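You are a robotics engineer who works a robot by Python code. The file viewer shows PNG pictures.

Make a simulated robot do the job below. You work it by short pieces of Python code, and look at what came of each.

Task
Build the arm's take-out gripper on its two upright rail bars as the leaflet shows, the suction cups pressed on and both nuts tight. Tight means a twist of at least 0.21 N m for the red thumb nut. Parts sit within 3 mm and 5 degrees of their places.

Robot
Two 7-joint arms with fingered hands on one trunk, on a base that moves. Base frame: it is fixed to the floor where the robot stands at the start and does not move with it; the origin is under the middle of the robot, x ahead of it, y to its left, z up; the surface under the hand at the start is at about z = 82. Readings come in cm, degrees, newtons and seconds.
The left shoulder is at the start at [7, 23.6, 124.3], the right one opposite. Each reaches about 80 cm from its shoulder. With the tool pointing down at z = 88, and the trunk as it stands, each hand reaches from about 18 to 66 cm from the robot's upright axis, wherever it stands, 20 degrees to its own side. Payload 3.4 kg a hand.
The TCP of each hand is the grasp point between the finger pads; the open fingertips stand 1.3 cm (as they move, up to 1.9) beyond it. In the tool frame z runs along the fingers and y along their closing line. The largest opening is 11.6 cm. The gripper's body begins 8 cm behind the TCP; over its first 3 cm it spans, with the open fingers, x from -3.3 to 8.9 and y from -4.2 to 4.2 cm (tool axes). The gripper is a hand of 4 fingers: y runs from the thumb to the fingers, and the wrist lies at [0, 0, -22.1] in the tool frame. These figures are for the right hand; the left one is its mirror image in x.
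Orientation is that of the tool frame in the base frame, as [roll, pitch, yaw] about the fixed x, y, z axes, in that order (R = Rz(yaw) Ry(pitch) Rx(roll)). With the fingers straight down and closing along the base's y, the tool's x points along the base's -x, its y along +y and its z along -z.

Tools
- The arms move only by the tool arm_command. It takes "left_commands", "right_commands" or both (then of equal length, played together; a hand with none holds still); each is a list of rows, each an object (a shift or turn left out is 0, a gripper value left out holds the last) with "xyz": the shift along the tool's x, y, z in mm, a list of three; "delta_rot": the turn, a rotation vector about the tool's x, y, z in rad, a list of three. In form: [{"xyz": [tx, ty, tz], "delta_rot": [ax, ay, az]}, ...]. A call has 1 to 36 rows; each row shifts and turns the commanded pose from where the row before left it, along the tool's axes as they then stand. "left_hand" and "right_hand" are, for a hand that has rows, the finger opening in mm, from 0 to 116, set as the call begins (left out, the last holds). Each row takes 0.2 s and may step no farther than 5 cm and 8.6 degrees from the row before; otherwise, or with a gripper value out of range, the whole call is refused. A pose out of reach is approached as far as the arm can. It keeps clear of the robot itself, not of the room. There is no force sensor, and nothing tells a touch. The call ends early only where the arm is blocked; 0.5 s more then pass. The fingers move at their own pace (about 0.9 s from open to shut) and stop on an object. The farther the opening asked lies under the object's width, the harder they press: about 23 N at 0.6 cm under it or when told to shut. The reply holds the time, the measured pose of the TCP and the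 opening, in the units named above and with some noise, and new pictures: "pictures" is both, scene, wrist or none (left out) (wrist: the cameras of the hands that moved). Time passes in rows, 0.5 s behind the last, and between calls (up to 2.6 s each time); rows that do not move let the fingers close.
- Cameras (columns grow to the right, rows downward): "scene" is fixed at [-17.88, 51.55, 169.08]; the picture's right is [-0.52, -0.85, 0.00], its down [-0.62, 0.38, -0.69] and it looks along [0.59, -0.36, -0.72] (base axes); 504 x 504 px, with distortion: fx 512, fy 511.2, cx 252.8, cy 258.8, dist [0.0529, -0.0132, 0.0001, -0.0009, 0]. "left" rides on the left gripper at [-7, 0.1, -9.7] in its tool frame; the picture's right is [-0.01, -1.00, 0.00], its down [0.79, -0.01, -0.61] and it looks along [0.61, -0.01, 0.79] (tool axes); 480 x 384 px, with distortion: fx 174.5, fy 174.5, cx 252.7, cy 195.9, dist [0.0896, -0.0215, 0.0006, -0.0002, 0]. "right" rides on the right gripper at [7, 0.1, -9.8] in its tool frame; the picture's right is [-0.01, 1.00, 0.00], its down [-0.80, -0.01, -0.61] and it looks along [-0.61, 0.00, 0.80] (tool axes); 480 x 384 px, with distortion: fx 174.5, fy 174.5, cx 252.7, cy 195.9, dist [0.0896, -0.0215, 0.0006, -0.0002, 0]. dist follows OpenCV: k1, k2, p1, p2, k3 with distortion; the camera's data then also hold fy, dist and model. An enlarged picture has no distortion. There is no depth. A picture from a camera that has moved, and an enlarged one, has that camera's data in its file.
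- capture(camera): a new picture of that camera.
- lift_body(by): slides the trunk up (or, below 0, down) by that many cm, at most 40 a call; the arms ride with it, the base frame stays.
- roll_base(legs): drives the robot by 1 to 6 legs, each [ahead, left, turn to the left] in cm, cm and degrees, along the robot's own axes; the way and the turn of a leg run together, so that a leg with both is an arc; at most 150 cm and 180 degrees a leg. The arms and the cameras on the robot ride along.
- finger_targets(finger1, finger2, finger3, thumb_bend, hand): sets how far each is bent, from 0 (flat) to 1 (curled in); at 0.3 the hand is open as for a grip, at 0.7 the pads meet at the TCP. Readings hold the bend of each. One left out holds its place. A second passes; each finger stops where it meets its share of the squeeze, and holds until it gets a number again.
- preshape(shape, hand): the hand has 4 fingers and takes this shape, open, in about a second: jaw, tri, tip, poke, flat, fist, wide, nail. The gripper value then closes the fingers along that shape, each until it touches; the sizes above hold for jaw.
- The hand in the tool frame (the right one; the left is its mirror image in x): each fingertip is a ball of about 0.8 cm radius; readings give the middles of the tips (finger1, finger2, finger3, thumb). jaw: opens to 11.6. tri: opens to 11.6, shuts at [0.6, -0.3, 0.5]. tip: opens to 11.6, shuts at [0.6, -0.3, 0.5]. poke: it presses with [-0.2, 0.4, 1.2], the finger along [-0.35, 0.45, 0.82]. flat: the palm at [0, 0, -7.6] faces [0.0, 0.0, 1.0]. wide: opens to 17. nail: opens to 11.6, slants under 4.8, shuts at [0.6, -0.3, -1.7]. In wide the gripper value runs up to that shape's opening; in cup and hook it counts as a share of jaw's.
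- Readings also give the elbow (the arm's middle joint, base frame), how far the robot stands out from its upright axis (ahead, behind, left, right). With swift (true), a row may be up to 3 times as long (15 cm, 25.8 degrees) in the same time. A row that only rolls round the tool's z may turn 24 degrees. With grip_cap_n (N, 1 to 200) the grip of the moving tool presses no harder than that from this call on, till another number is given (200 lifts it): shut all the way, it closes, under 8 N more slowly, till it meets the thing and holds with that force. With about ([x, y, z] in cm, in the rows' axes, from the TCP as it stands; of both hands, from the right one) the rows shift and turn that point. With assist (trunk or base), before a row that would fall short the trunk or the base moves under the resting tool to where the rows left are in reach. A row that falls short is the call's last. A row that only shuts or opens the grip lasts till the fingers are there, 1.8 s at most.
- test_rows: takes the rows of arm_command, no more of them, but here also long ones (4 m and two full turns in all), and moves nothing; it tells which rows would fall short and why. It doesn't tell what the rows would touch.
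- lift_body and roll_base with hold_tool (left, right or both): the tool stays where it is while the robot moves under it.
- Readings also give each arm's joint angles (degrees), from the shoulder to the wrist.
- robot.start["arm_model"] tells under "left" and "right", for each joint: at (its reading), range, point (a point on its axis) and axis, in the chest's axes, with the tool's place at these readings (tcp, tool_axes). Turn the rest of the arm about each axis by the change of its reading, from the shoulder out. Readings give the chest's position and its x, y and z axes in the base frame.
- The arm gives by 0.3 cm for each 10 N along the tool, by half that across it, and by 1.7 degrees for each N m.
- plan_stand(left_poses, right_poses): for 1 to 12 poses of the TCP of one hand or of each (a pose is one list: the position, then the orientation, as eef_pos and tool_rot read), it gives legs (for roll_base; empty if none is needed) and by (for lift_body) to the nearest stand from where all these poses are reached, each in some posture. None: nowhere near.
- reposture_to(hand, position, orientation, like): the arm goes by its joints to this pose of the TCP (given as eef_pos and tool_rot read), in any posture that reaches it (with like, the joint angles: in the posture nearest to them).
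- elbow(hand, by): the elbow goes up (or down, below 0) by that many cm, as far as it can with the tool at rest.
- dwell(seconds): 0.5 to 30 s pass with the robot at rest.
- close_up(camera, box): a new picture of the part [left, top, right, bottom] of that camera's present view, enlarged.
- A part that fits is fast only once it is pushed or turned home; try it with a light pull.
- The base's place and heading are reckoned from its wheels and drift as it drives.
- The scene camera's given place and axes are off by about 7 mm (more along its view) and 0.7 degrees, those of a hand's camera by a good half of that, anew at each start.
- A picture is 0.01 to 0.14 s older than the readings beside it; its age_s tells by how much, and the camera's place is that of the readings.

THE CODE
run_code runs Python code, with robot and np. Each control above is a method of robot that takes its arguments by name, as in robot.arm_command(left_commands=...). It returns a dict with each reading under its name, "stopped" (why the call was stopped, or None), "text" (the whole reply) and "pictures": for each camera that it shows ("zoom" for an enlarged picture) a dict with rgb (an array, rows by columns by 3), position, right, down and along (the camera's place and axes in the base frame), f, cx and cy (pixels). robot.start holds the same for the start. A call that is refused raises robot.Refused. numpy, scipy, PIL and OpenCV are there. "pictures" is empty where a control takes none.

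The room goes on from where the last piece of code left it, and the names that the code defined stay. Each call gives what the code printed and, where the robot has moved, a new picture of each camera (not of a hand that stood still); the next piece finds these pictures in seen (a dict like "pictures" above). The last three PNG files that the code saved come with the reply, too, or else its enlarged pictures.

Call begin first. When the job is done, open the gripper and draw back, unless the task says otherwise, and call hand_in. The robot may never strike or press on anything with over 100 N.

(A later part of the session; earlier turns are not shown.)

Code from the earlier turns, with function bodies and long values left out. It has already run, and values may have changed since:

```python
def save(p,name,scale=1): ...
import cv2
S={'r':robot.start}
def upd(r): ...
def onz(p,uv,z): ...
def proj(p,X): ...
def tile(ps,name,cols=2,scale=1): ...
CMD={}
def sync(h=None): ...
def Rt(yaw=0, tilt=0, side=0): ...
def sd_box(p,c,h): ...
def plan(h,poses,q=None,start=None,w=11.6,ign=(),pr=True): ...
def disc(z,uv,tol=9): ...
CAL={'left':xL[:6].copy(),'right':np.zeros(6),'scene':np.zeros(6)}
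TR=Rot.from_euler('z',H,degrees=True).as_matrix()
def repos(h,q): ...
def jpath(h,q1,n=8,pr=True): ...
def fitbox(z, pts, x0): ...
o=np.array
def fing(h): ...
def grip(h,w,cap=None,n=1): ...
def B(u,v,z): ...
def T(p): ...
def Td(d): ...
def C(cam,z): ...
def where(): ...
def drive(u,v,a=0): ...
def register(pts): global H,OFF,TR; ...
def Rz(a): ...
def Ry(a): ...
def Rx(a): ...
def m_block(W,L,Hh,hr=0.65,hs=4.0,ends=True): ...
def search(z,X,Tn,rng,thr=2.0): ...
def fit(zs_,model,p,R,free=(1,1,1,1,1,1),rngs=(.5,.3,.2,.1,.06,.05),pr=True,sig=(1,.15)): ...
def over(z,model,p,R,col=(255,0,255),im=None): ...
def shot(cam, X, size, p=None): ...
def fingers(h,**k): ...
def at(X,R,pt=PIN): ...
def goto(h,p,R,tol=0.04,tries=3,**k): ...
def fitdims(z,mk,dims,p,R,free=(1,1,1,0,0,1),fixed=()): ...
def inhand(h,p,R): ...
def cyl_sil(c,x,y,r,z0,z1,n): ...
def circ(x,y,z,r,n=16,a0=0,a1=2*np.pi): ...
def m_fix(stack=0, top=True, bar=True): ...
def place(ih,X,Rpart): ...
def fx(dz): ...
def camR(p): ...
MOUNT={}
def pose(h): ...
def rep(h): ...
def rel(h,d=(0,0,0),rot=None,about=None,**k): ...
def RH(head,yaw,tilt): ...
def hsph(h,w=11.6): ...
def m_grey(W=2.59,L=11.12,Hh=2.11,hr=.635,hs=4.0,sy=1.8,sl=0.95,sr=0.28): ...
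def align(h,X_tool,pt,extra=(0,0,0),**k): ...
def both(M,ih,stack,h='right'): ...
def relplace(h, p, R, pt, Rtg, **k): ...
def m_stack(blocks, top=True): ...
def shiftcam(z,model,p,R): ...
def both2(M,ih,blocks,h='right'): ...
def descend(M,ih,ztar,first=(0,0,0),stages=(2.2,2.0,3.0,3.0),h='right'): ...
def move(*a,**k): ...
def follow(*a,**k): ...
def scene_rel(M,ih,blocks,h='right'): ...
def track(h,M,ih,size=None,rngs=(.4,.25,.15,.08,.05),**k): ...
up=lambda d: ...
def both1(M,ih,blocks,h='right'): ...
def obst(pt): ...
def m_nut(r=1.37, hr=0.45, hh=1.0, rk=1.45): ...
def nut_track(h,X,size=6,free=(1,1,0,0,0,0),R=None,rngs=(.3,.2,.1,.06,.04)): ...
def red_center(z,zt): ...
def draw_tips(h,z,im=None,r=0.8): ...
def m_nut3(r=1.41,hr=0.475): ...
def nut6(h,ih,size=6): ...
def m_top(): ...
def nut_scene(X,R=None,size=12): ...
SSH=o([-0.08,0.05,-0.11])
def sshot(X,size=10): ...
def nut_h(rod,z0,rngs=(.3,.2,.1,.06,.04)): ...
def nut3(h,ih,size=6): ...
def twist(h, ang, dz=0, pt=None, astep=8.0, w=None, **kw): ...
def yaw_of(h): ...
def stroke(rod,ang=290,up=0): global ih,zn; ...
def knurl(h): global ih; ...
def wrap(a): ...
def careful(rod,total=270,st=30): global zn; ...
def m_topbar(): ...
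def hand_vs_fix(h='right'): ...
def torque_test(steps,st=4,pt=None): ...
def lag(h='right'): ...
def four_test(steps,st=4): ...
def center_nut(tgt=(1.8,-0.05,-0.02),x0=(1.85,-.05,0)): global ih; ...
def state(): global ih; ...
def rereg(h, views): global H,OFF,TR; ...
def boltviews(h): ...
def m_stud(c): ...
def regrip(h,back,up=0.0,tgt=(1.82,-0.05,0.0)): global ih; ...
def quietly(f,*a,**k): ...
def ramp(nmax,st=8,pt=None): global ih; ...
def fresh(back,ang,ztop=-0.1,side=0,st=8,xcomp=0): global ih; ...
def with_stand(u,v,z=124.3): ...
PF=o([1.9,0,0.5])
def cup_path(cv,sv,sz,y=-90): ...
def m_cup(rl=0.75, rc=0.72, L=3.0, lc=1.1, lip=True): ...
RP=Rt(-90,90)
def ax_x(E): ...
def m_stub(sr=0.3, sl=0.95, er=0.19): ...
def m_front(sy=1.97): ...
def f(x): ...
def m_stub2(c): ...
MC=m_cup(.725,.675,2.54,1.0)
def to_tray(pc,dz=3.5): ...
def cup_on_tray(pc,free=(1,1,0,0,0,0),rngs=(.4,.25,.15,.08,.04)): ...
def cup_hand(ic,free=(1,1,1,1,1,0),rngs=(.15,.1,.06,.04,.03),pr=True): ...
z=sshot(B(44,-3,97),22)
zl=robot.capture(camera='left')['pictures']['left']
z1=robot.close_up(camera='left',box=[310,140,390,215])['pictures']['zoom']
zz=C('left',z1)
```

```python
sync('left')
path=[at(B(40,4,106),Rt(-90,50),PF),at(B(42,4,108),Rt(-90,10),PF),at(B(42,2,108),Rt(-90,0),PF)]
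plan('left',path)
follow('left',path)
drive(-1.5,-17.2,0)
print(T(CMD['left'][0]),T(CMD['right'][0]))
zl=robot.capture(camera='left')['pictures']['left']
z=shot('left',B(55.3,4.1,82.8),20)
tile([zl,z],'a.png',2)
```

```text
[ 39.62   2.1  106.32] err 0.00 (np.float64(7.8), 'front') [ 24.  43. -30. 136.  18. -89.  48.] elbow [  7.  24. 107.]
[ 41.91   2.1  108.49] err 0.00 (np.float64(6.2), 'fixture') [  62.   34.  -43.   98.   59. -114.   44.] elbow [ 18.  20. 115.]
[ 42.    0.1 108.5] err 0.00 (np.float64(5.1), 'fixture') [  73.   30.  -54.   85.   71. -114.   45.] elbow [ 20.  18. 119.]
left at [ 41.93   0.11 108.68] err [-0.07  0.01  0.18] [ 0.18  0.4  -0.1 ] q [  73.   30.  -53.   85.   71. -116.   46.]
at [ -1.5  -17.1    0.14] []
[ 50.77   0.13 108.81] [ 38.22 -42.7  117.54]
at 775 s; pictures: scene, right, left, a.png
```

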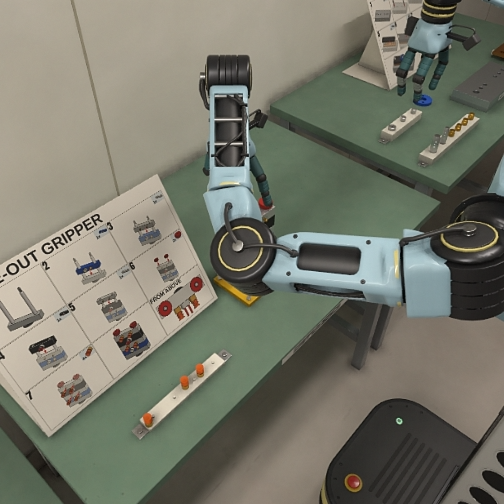

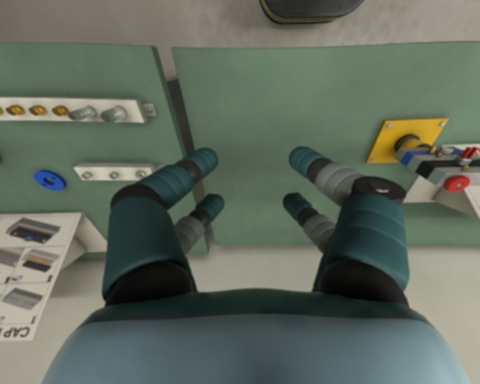

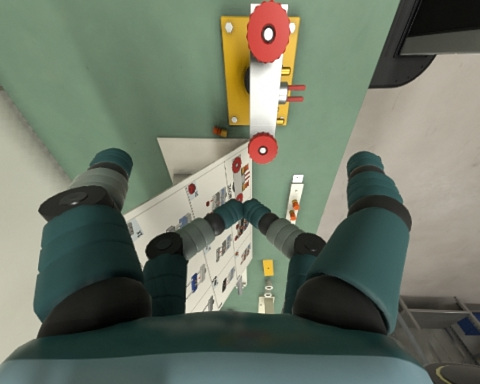

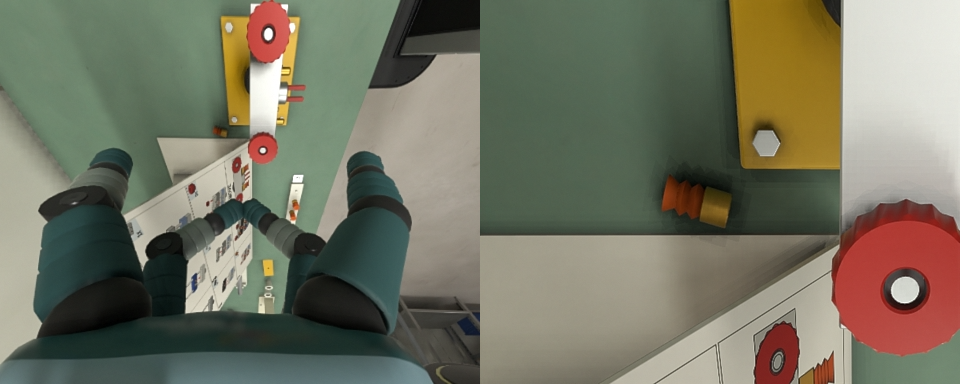

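```python
z2=shot('left',B(58,7,86),36)
z3=shot('left',B(55.3,4.1,82.8),8)
save(z2,'a.png',2); save(z3,'b.png',1.5)
for px in [(182,190),(247,212)]: print('cup',T(onz(z,px,82.85)))
print('plate corner',T(onz(z,(262,167),83.0)))
for px in [(0,236),(350,236)]: print('edge',T(onz(z,px,82.15)))
print(T(z['position']))
```

```text
cup [57.79  4.1  82.87]
cup [55.19  4.95 82.87]
plate corner [54.44  3.1  83.02]
edge [65.99  6.39 82.17]
edge [50.93  6.13 82.17]
[ 50.16  -6.8  118.82]
at 775 s; pictures: a.png, b.png
```

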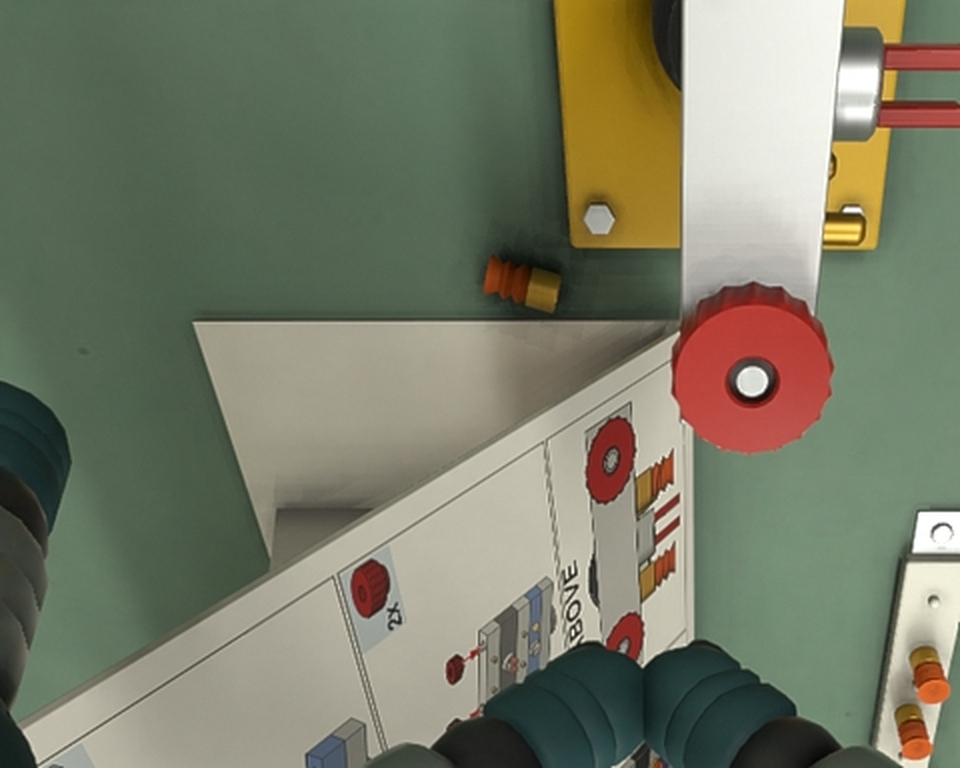

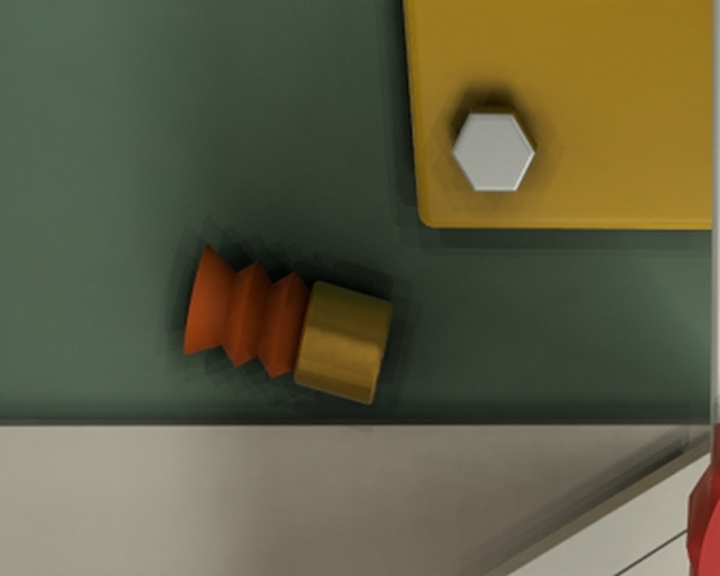

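```python
s0=robot.start['pictures']['scene']; s1=robot.capture(camera='scene')['pictures']['scene']
tile([s0,s1],'a.png',2)
sc=C('scene',s1)
print('corner',T(onz(sc,(217.5,299),82.15)))
for px in [(680/2,328/2),(0,720/2),(193/2,321/2)]:
    print(px,T(onz(z2,px,82.4)))
```

```text
corner [50.28  6.07 82.17]
(340.0, 164.0) [50.51  6.28 82.42]
(0, 360.0) [85.74 27.56 82.42]
(96.5, 160.5) [69.36  6.34 82.42]
at 775 s; pictures: a.png
```

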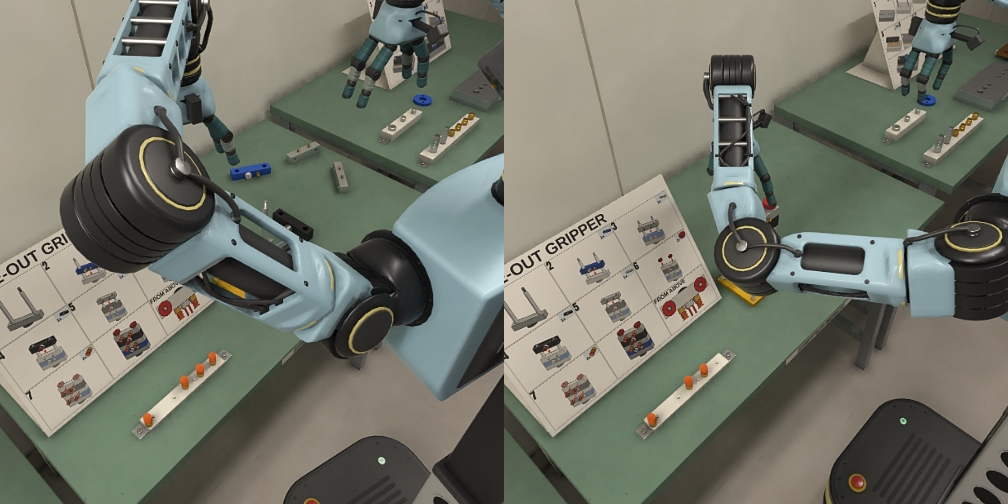

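```python
def _ob(pt):
    d={'table':sd_box(pt,(62,0,80),(32,200,2.15)),
       'fixture':sd_box(pt,(49,-3.86,96),(1.3,5.6,6.3)),
       'post':sd_box(pt,(49,-3.86,86),(2.3,2.3,4)),
       'plate':sd_box(pt,(49,-3.86,82.6),(5.5,7,0.55)),
       'foot':sd_box(pt,(60,28,82.3),(9.6,21.9,0.25))}
    e=np.array([14.7,0,25.]);e/=np.linalg.norm(e); nrm=np.array([-e[2],0,e[0]])
    q=pt-np.array([50.3,0,82.15]); d['leaflet']=sd_box(o([q@e,q[1],q@nrm]),(14.6,28,-0.2),(14.6,21.9,0.3))
    return d
ims=[]
for sh in ['tri','tip','nail']:
    upd(robot.preshape(shape=sh,hand='right')); print(sh); fing('right')
    for w in (40,25,14,0):
        grip('right',w,n=3)
        if w==14:
            ims.append(robot.capture(camera='right')['pictures']['right']); ims.append(sshot(CMD['right'][0]+[0,0,4],22))
tile(ims,'a.png',2)
```

```text
tri
tri w 11.61 bend [0.31, 0.31, 0.31, 0.3] [[1.88, 6.32, 0.54], [-1.87, 6.51, 0.52], [-1.88, -6.46, 0.46], [1.82, -6.51, 0.55]]
tri w 3.93 bend [0.56, 0.56, 0.57, 0.56] [[1.89, 2.81, 0.4], [-1.94, 2.8, 0.5], [-1.96, -2.8, 0.48], [1.81, -2.85, 0.5]]
tri w 2.54 bend [0.61, 0.61, 0.61, 0.61] [[1.85, 2.11, 0.39], [-1.89, 2.08, 0.45], [-1.92, -2.03, 0.48], [1.84, -2.07, 0.46]]
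tri w 1.38 bend [0.66, 0.66, 0.66, 0.65] [[1.82, 1.38, 0.44], [-1.83, 1.46, 0.52], [-1.92, -1.41, 0.46], [1.95, -1.55, 0.51]]
tri w 0.01 bend [0.71, 0.72, 0.72, 0.71] [[1.86, 0.62, 0.39], [-1.95, 0.44, 0.4], [-1.91, -0.46, 0.35], [1.9, -0.38, 0.31]]
tip
tip w 11.35 bend [0.36, 0.35, 0.35, 0.31] [[1.84, 5.76, 0.66], [-2.0, 5.96, 0.72], [-1.87, -5.91, 0.71], [1.84, -6.11, 0.66]]
tip w 3.96 bend [0.56, 0.57, 0.56, 0.56] [[1.91, 2.85, 0.46], [-1.86, 2.83, 0.5], [-1.92, -2.78, 0.55], [1.84, -2.79, 0.49]]
tip w 2.31 bend [0.61, 0.61, 0.62, 0.62] [[1.86, 2.09, 0.52], [-1.91, 2.01, 0.46], [-1.87, -1.99, 0.47], [1.91, -2.04, 0.5]]
tip w 1.28 bend [0.65, 0.65, 0.65, 0.66] [[1.92, 1.59, 0.42], [-1.92, 1.51, 0.5], [-1.88, -1.47, 0.53], [1.88, -1.46, 0.51]]
tip w 0.0 bend [0.7, 0.71, 0.71, 0.7] [[1.95, 0.8, 0.48], [-1.91, 0.44, 0.53], [-1.94, -0.49, 0.37], [1.81, -0.25, 0.42]]
nail
nail w 11.5 bend [0.35, 0.34, 0.34, 0.3] [[1.85, 5.87, 0.62], [-1.8, 6.02, 0.7], [-1.86, -5.95, 0.68], [1.83, -6.37, 0.62]]
nail w 4.03 bend [0.61, 0.6, 0.6, 0.48] [[1.82, 2.53, -1.57], [-1.94, 2.59, -1.57], [-1.93, -2.59, -1.55], [1.9, -2.53, -1.64]]
nail w 2.46 bend [0.66, 0.66, 0.66, 0.48] [[1.94, 2.05, -1.73], [-1.93, 2.05, -1.74], [-1.91, -1.99, -1.73], [1.88, -2.11, -1.76]]
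nail w 1.32 bend [0.71, 0.71, 0.71, 0.48] [[1.91, 1.53, -1.67], [-1.88, 1.51, -1.76], [-1.88, -1.36, -1.71], [1.91, -1.48, -1.66]]
nail w 0.0 bend [0.77, 0.77, 0.77, 0.56] [[1.96, 0.51, -1.93], [-1.92, 0.5, -1.87], [-1.95, -0.34, -1.8], [1.84, -0.46, -1.89]]
at 795 s; pictures: scene, right, a.png
```

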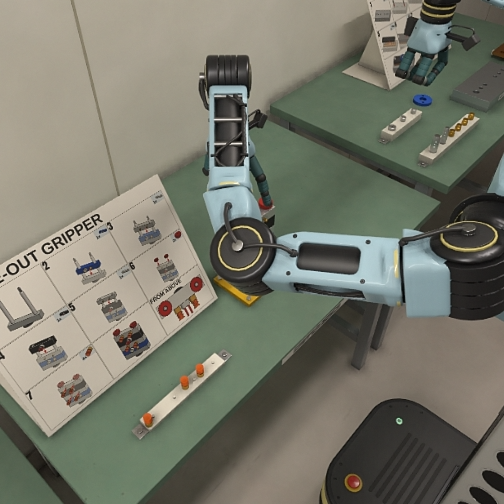

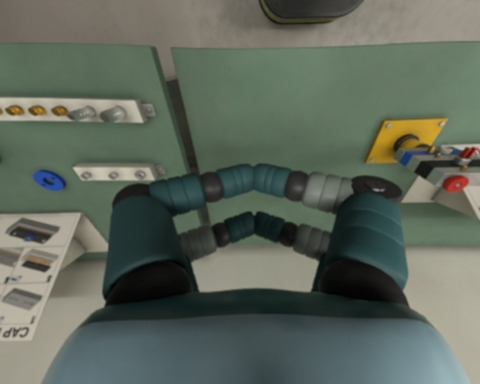

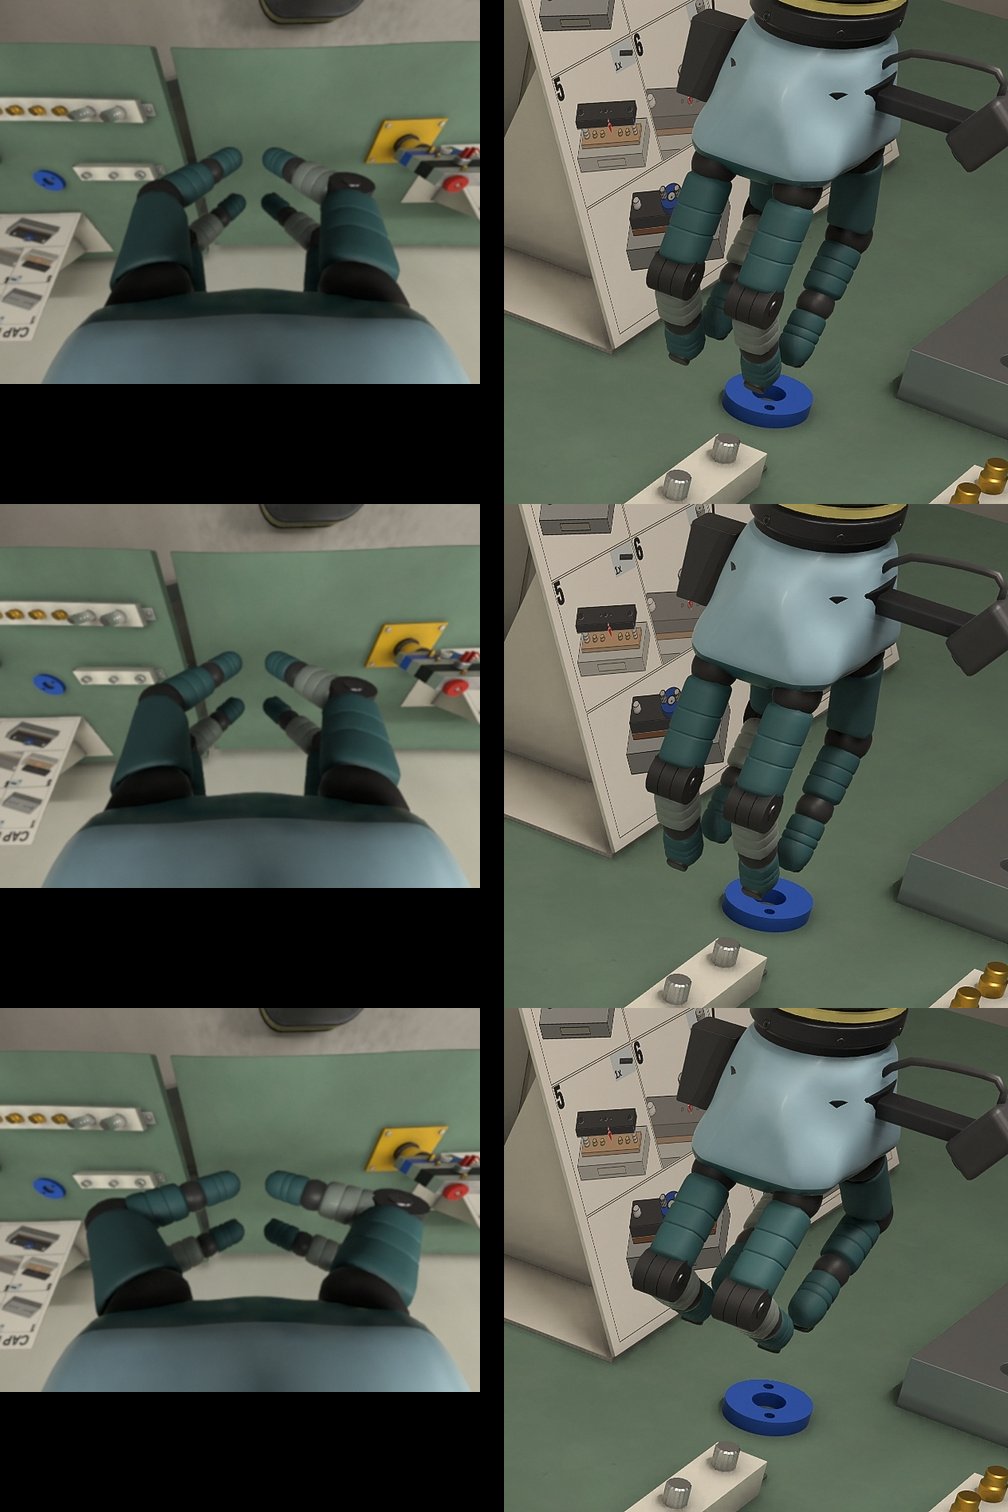

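```python
upd(robot.preshape(shape='jaw',hand='right')); grip('right',45)
drive(-10.5,-17.2,0)
upd(robot.preshape(shape='jaw',hand='left')); grip('left',30,cap=5,n=2)
pc2=B(39.1,21.7,86.35)
sync('left')
path=[at(B(40,12,104),Rt(-90,3),PF),at(B(39.1,21.7,96),Rt(-90,0),PF),at(pc2+[0,0,3.5],Rt(-90,0),PF)]
plan('left',path,w=3)
follow('left',path)
ic,pc2,im=cup_on_tray(pc2,rngs=(.6,.4,.25,.15,.08,.04))
print(T(pc2))
save(im,'a.png',2)
```

```text
jaw w 4.43 bend [0.55, 0.55, 0.54, 0.55] [[1.85, 2.97, 0.46], [-1.87, 3.0, 0.43], [-1.9, -3.07, 0.53], [1.9, -3.0, 0.5]]
at [-10.48 -17.16   0.44] []
jaw w 2.91 bend [0.6, 0.6, 0.6, 0.6] [[-1.95, 2.32, 0.51], [1.96, 2.33, 0.55], [1.87, -2.31, 0.38], [-1.86, -2.29, 0.5]]
[ 39.97  10.1  104.5 ] err 0.00 (np.float64(5.2), 'fixture') [  62.   50.  -50.   97.   72. -107.   37.] elbow [ 14.  26. 117.]
[39.1 19.8 96.5] err 0.00 (np.float64(9.9), 'fixture') [ 53.  60. -51.  89.  72. -96.  22.] elbow [ 10.  29. 117.]
[39.1  19.8  90.35] err 0.00 (np.float64(6.8), 'table') [ 48.  57. -53.  85.  69. -88.  21.] elbow [ 10.  28. 115.]
left at [39.33 19.53 90.37] err [ 0.23 -0.27  0.02] [-0.1  -0.14  0.02] q [ 55.  60. -64.  86.  73. -84.  23.]
fit [39.14 21.65 86.35] rpy [0. 0. 0.] med res 0.004 inl 1.00 59
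  in hand [ 2.13 -0.2   4.02]
[39.14 21.65 86.35]
at 806 s; pictures: scene, right, left, a.png
```

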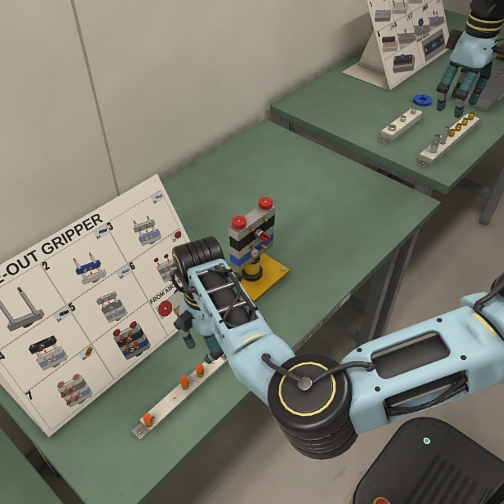

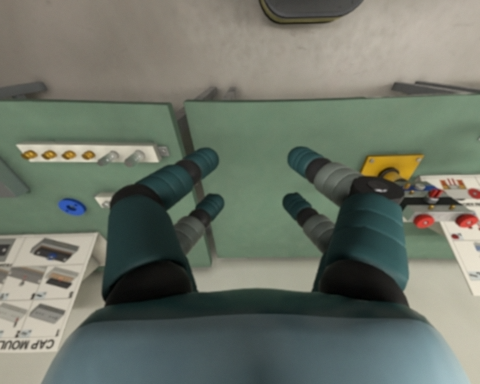

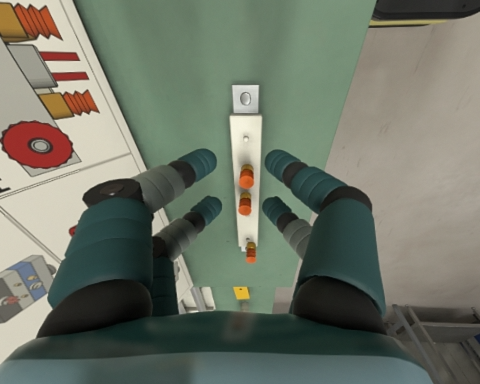

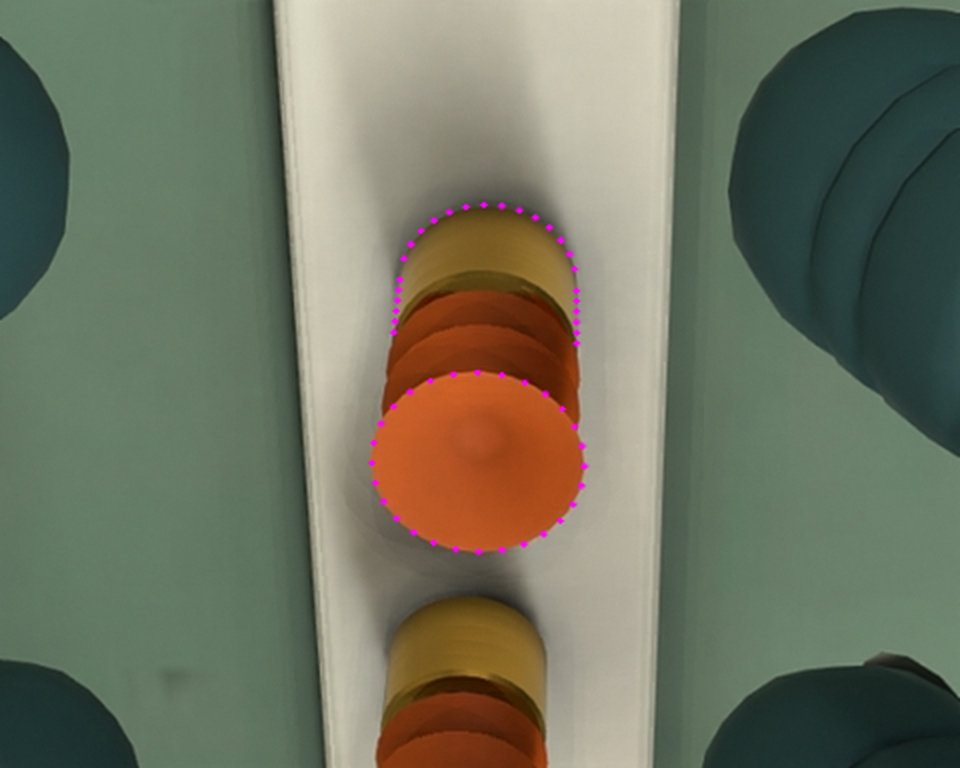

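```python
align('left',ic[0],(1.9,0,1.5))
ic,pc2,im=cup_on_tray(pc2)
align('left',ic[0],(1.9,0,-0.65),step=1)
fingers('left',finger1=0.45,thumb_bend=0.45,finger2=0.62,finger3=0.62)
ic,pc2,im=cup_on_tray(pc2,free=(1,1,1,0,0,0))
ph,Rh=pose('left')
z=shot('left',pc2-[0,0,1],7)
im2=over(z,MC,pc2,TR)
for t in S['r']['left_fingertips'][1:3]:
    X=ph+Rh@o(t); q=proj(z,X)[0]; r=0.8*z['f']/((X-z['position'])@z['along']); cv2.circle(im2,(int(q[0]),int(q[1])),int(r),(255,255,0),1)
save(im2,'a.png',2)
```

```text
left at [39.24 19.87 87.98] err [ 0.34 -0.15  0.14] [-0.1  -0.08 -0.02] q [ 53.  58. -64.  83.  72. -81.  22.]
fit [39.04 21.65 86.35] rpy [0. 0. 0.] med res 0.003 inl 0.98 59
  in hand [ 1.78 -0.2   1.63]
left at [38.79 19.78 85.56] err [ 0.1  -0.12  0.  ] [-0.16 -0.1   0.  ] q [ 50.  58. -65.  82.  71. -78.  22.]
fingers w 6.38 bend [0.51, 0.62, 0.62, 0.47] [[-1.84, 3.55, 0.63], [1.82, 1.95, 0.42], [1.89, -2.0, 0.41], [-1.88, -4.29, 0.4]]
fit [39.04 21.8  86.19] rpy [0. 0. 0.] med res 0.005 inl 1.00 59
  in hand [ 2.    0.27 -0.64]
at 809 s; pictures: scene, left, a.png
```

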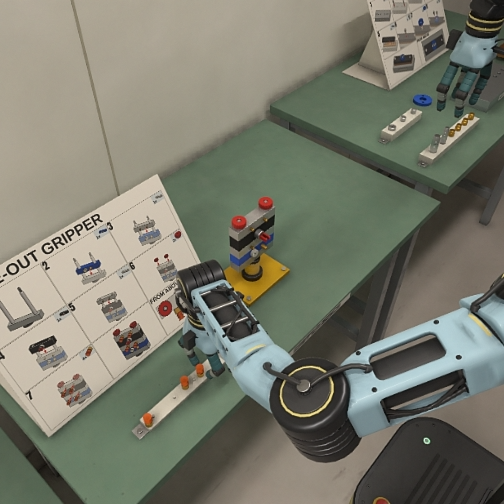

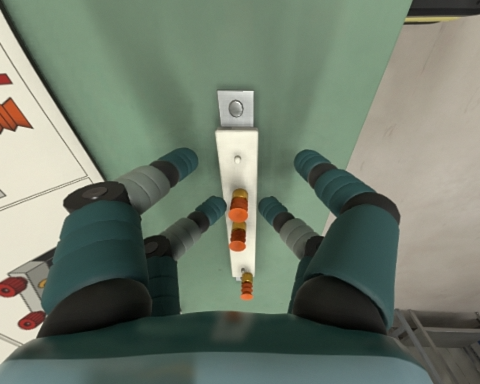

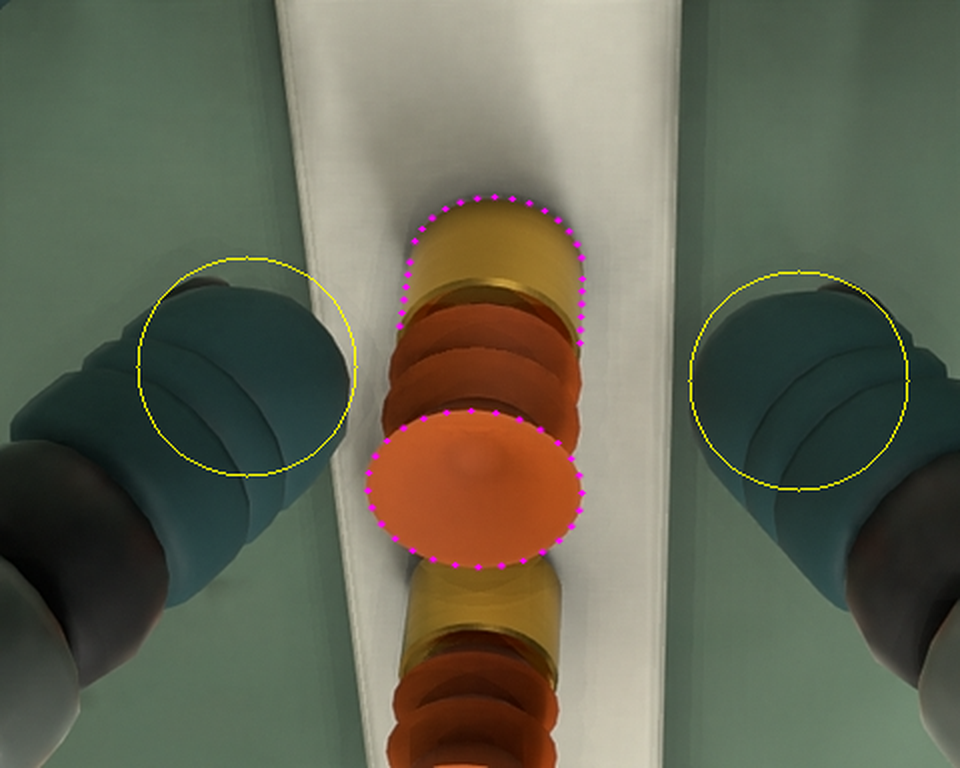

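```python
align('left',ic[0],(1.9,0.08,-0.7),step=1)
ic,pc2,im=cup_on_tray(pc2,free=(1,1,1,0,0,0))
ic,pc2,im=cup_on_tray(pc2,free=(1,1,1,0,0,0))
zs=sshot(pc2-[0,0,1],9)
tile([im,zs],'a.png',2)
```

```text
left at [39.09 19.87 85.47] err [ 0.21 -0.14 -0.04] [-0.12 -0.07 -0.04] q [ 51.  57. -65.  81.  71. -78.  21.]
fit [39.11 21.75 86.16] rpy [0. 0. 0.] med res 0.005 inl 0.98 59
  in hand [ 1.88  0.01 -0.7 ]
fit [39.1  21.73 86.18] rpy [0. 0. 0.] med res 0.005 inl 0.95 60
  in hand [ 1.86  0.01 -0.72]
at 810 s; pictures: scene, left, a.png
```

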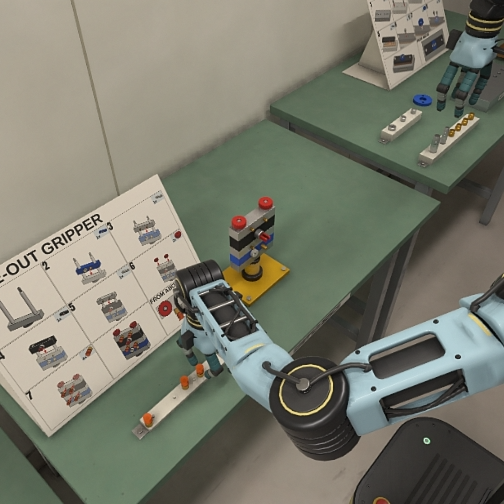

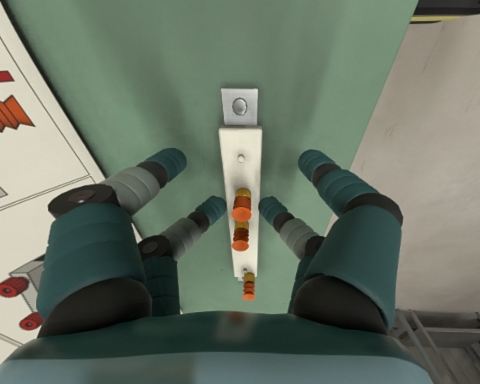

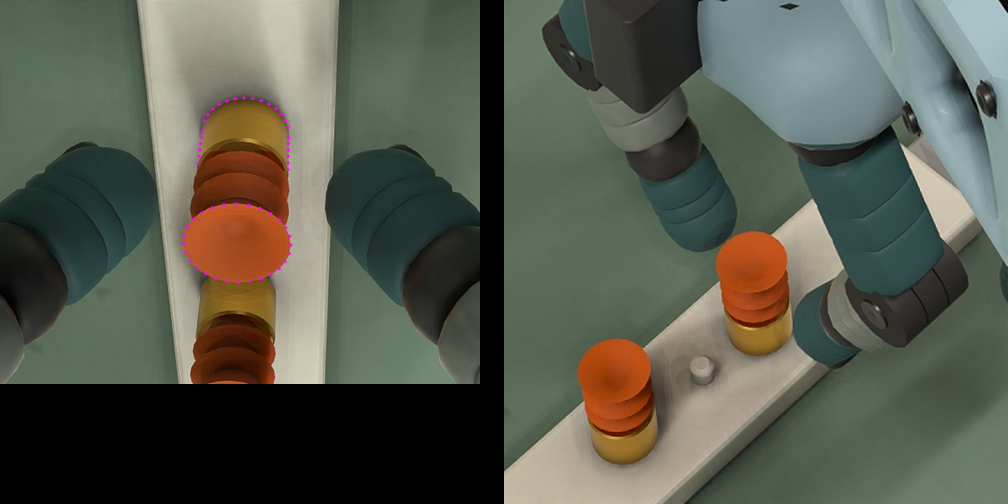

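```python
print(CAL, MOUNT, SSH)
zs=sshot(pc2+TR@o([0,0,-0.8]),7.5); zl=shot('left',pc2-[0,0,1],7)
ps,_=fit([zs],MC,B(38.5,22.5,86.35),TR.copy(),free=(1,1,0,0,0,0),rngs=(.6,.4,.25,.15,.08,.04))
save(over(zs,MC,ps,TR),'a.png',2); save(draw_tips('left',zl,over(zl,MC,pc2,TR)),'b.png',2)
print(zs['rgb'].shape, zs['f']/((ps-zs['position'])@zs['along']))
```

```text
{'left': array([ 0.74,  0.26, -0.15,  0.  ,  0.01, -0.  ]), 'right': array([-0.11,  0.29, -0.3 , -0.  ,  0.  ,  0.01]), 'scene': array([ 0.27,  0.1 , -1.41,  0.  ,  0.01, -0.01])} {'left': (array([-7.03,  0.1 , -9.74]), array([[-0.01,  0.79,  0.61],
       [-1.  , -0.01, -0.  ],
       [ 0.  , -0.61,  0.79]])), 'right': (array([ 6.97,  0.01, -9.82]), array([[-0.01, -0.79, -0.61],
       [ 1.  , -0.01, -0.  ],
       [-0.  , -0.61,  0.79]]))} [-0.08  0.05 -0.11]
fit [38.41 22.52 86.35] rpy [0. 0. 0.] med res 0.011 inl 0.78 60
(504, 504, 3) 47.9113824462957
at 810 s; pictures: a.png, b.png
```

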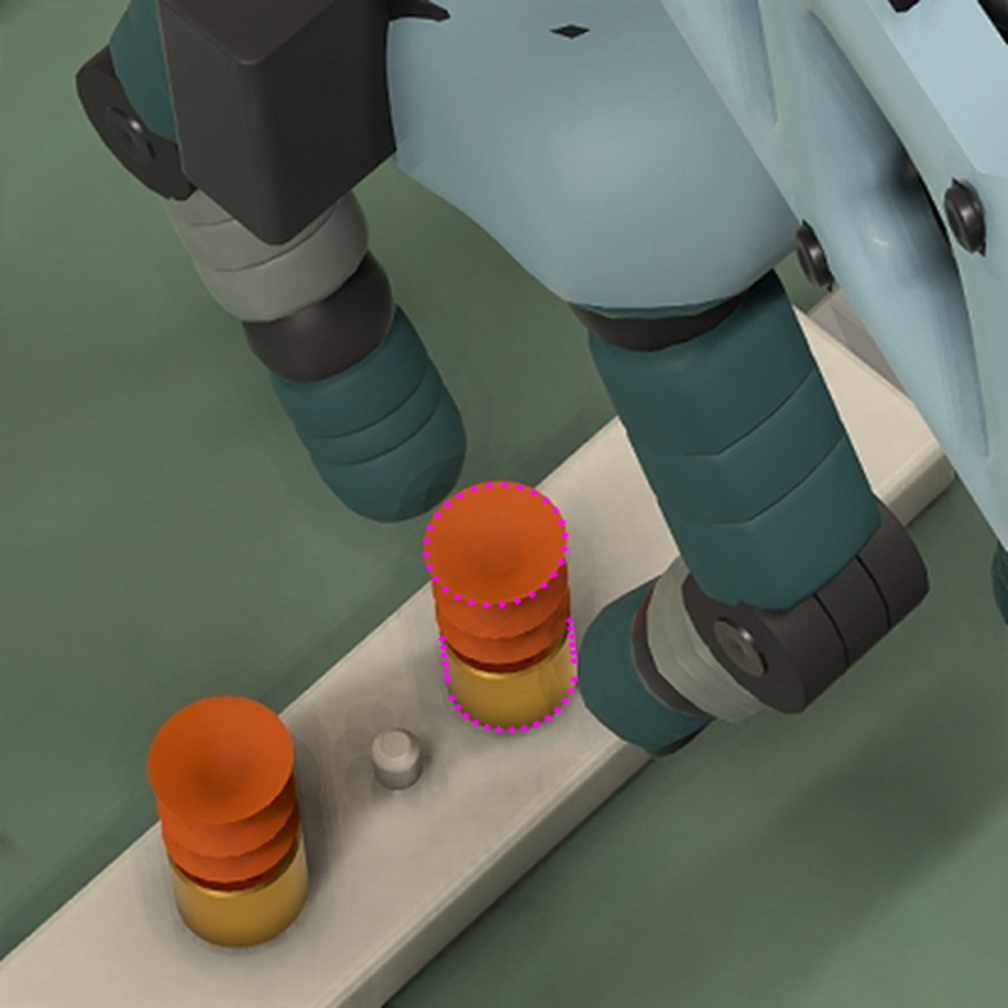

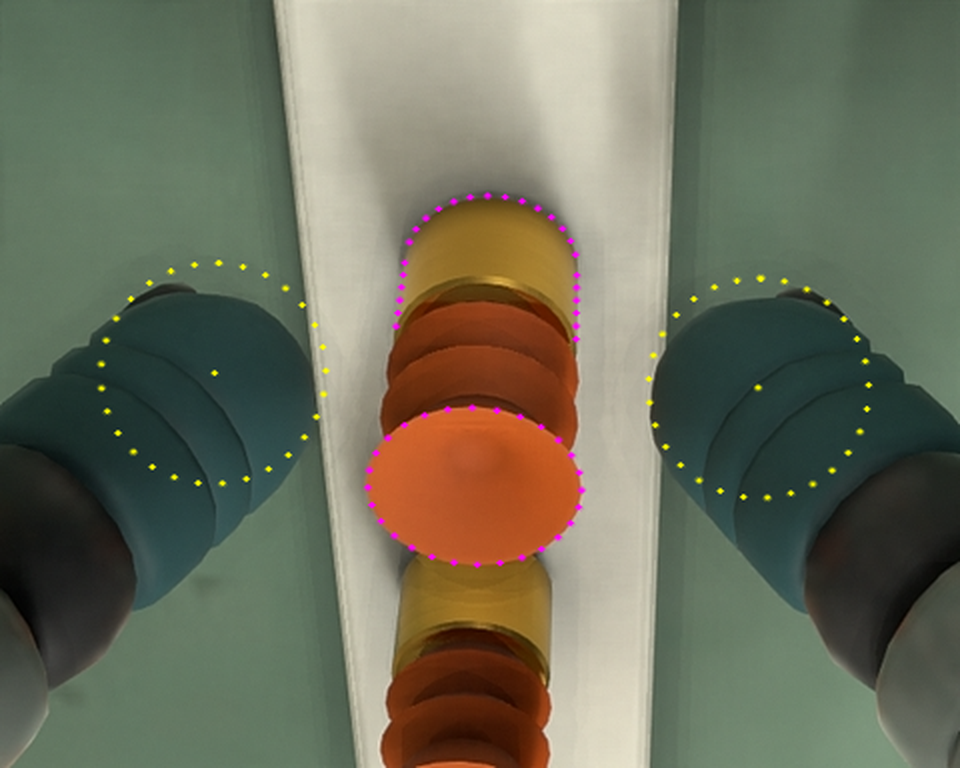

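```python
CAL0={k:v.copy() for k,v in CAL.items()}
print(CAL['left'].round(4).tolist())
```

```text
[0.7429, 0.2623, -0.1471, 0.0022, 0.0058, -0.0044]
at 810 s; pictures: none, as the robot has not moved
```

```python
CAL['left']=CAL0['left']+o([0,-0.04,0.6,0,0,0])
pc2=pc2+TR@o([0,0.33,-0.5])
ic,pc2,im=cup_on_tray(pc2,free=(1,1,1,0,0,0))
align('left',ic[0],(1.9,0,-0.75),step=0.5)
ic,pc2,im=cup_on_tray(pc2,free=(1,1,1,0,0,0))
zs=sshot(ps+TR@o([0,0,-0.8]),7.5); zl=shot('left',pc2-[0,0,1],7)
im=over(zs,MC,ps,TR)
# expected tips in scene from the in-hand estimate
for t in S['r']['left_fingertips'][1:3]:
    X=ps+CMD['left'][1]@(o(t)-ic[0]); q=proj(zs,X)[0]; cv2.circle(im,(int(q[0]),int(q[1])),int(0.76*47.9),(255,255,0),1)
save(im,'a.png',2); save(draw_tips('left',zl,over(zl,MC,pc2,TR)),'b.png',2)
```

```text
fit [39.1  22.07 85.68] rpy [0. 0. 0.] med res 0.005 inl 0.95 60
  in hand [ 2.2   0.01 -0.21]
left at [38.95 20.09 84.94] err [ 0.06 -0.22 -0.02] [-0.08 -0.14  0.03] q [ 50.  57. -65.  80.  71. -77.  20.]
fit [39.   22.03 85.63] rpy [0. 0. 0.] med res 0.005 inl 0.97 60
  in hand [ 1.95  0.06 -0.69]
at 811 s; pictures: scene, left, a.png, b.png
```

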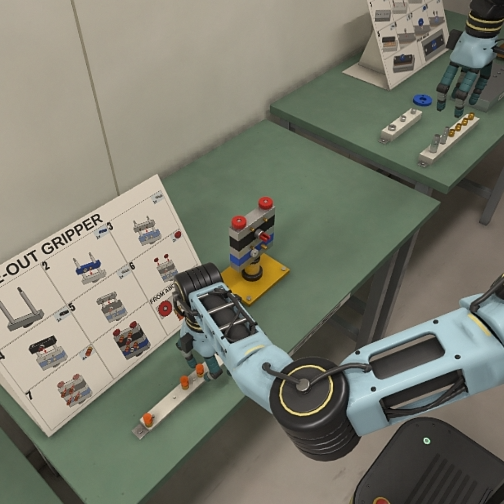

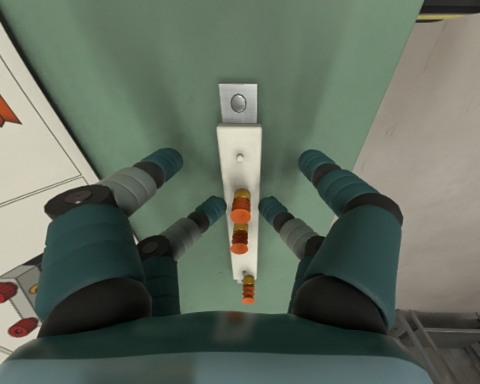

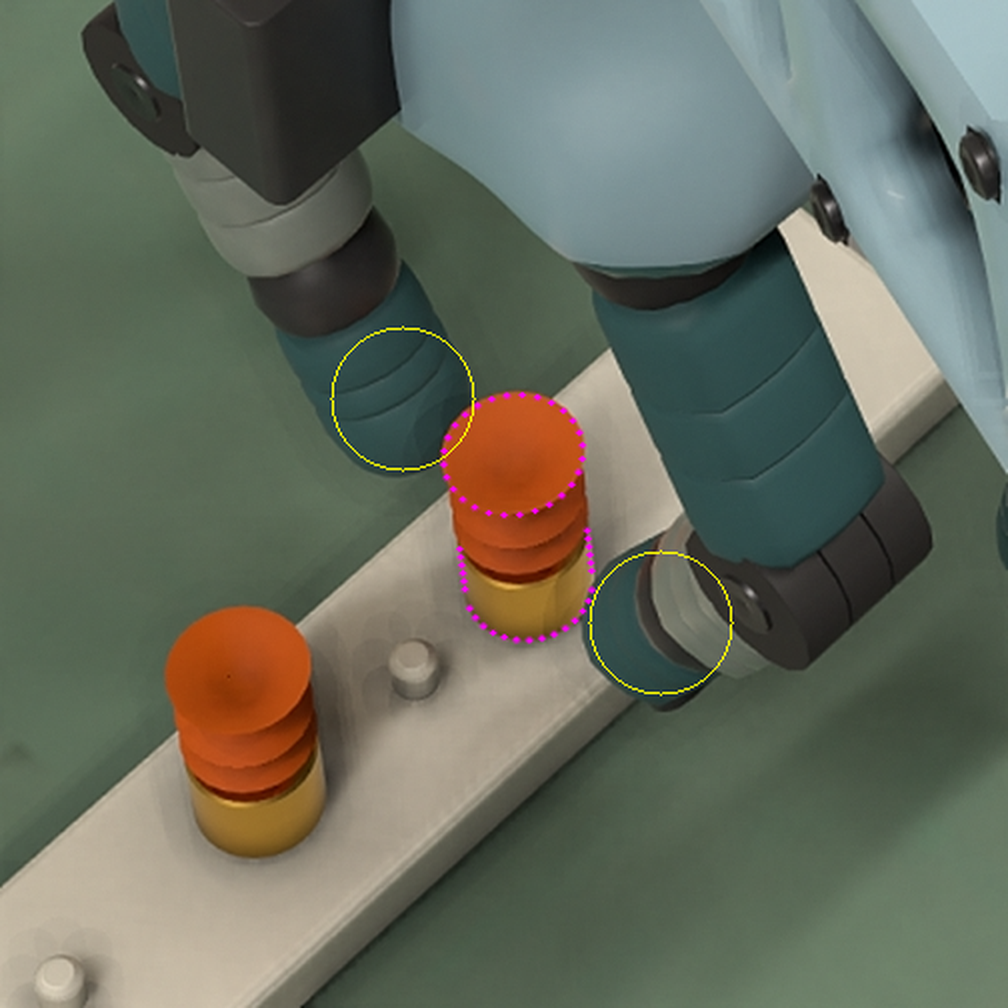

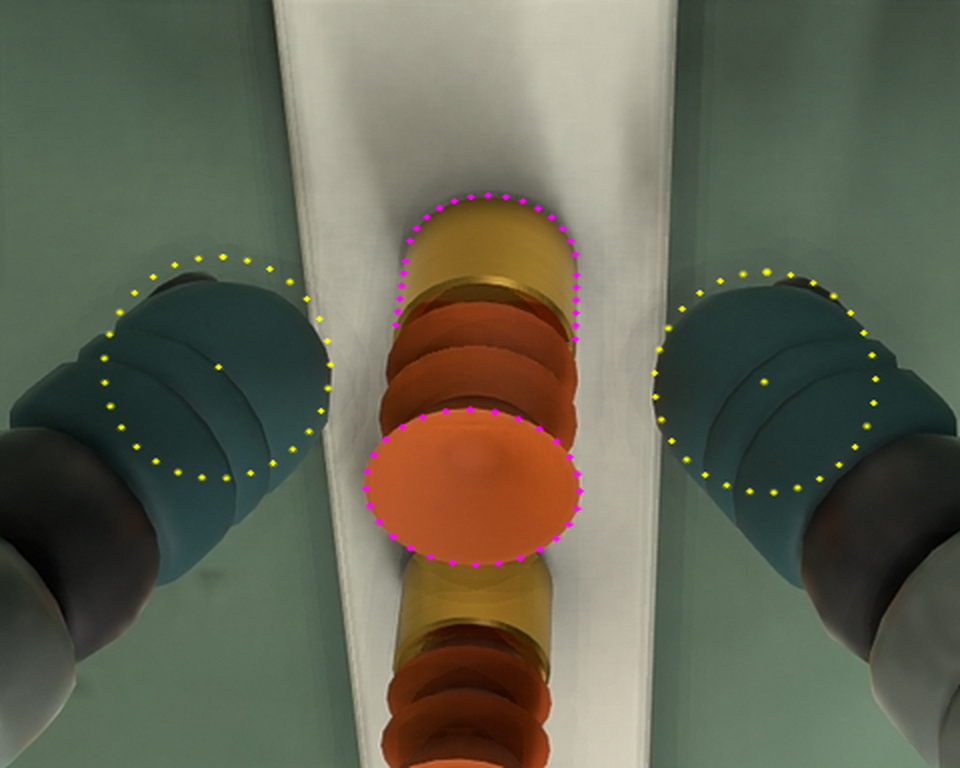

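```python
fingers('left',finger2=0.635,finger3=0.635)
fingers('left',finger2=0.8,finger3=0.8)
upd(robot.dwell(seconds=1)); fing('left')
ic,im0=cup_hand(ic)
rel('left',(0,0,0.25),step=0.25); fing('left')
ic,im1=cup_hand(ic)
for k in range(3):
    upd(robot.dwell(seconds=6)); fing('left'); ic,im2=cup_hand(ic)
tile([im0,im1,im2],'a.png',2)
```

```text
fingers w 7.31 bend [0.45, 0.63, 0.63, 0.45] [[-1.91, 4.42, 0.49], [1.98, 1.8, 0.4], [1.85, -1.78, 0.46], [-1.93, -4.44, 0.55]]
fingers w 7.31 bend [0.45, 0.66, 0.67, 0.45] [[-1.91, 4.42, 0.49], [1.95, 1.41, 0.34], [1.85, -1.47, 0.39], [-1.93, -4.44, 0.55]]
fingers w 7.31 bend [0.45, 0.66, 0.67, 0.45] [[-1.91, 4.42, 0.49], [1.82, 1.32, 0.43], [1.93, -1.44, 0.43], [-1.93, -4.44, 0.55]]
  cup in hand [ 1.86 -0.01 -0.75] axis [-0.01 -0.02 -1.  ]
left at [38.91 20.17 85.13] err [ 0.03 -0.13 -0.09] [-0.21 -0.05  0.02] q [ 50.  57. -65.  80.  71. -78.  20.]
fingers w 7.31 bend [0.45, 0.66, 0.67, 0.45] [[-1.91, 4.42, 0.49], [1.82, 1.32, 0.43], [1.93, -1.44, 0.43], [-1.93, -4.44, 0.55]]
  cup in hand [ 1.86 -0.01 -0.75] axis [-0.01 -0.02 -1.  ]
fingers w 7.31 bend [0.45, 0.66, 0.67, 0.45] [[-1.91, 4.42, 0.49], [1.82, 1.32, 0.43], [1.93, -1.44, 0.43], [-1.93, -4.44, 0.55]]
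  cup in hand [ 1.86 -0.01 -0.75] axis [-0.01 -0.02 -1.  ]
fingers w 7.31 bend [0.45, 0.66, 0.67, 0.45] [[-1.91, 4.42, 0.49], [1.82, 1.32, 0.43], [1.93, -1.44, 0.43], [-1.93, -4.44, 0.55]]
  cup in hand [ 1.86 -0.01 -0.76] axis [-0.01 -0.02 -1.  ]
fingers w 7.31 bend [0.45, 0.66, 0.67, 0.45] [[-1.91, 4.42, 0.49], [1.82, 1.32, 0.43], [1.93, -1.44, 0.43], [-1.93, -4.44, 0.55]]
  cup in hand [ 1.86 -0.01 -0.75] axis [-0.01 -0.02 -1.  ]
at 833 s; pictures: scene, a.png
```

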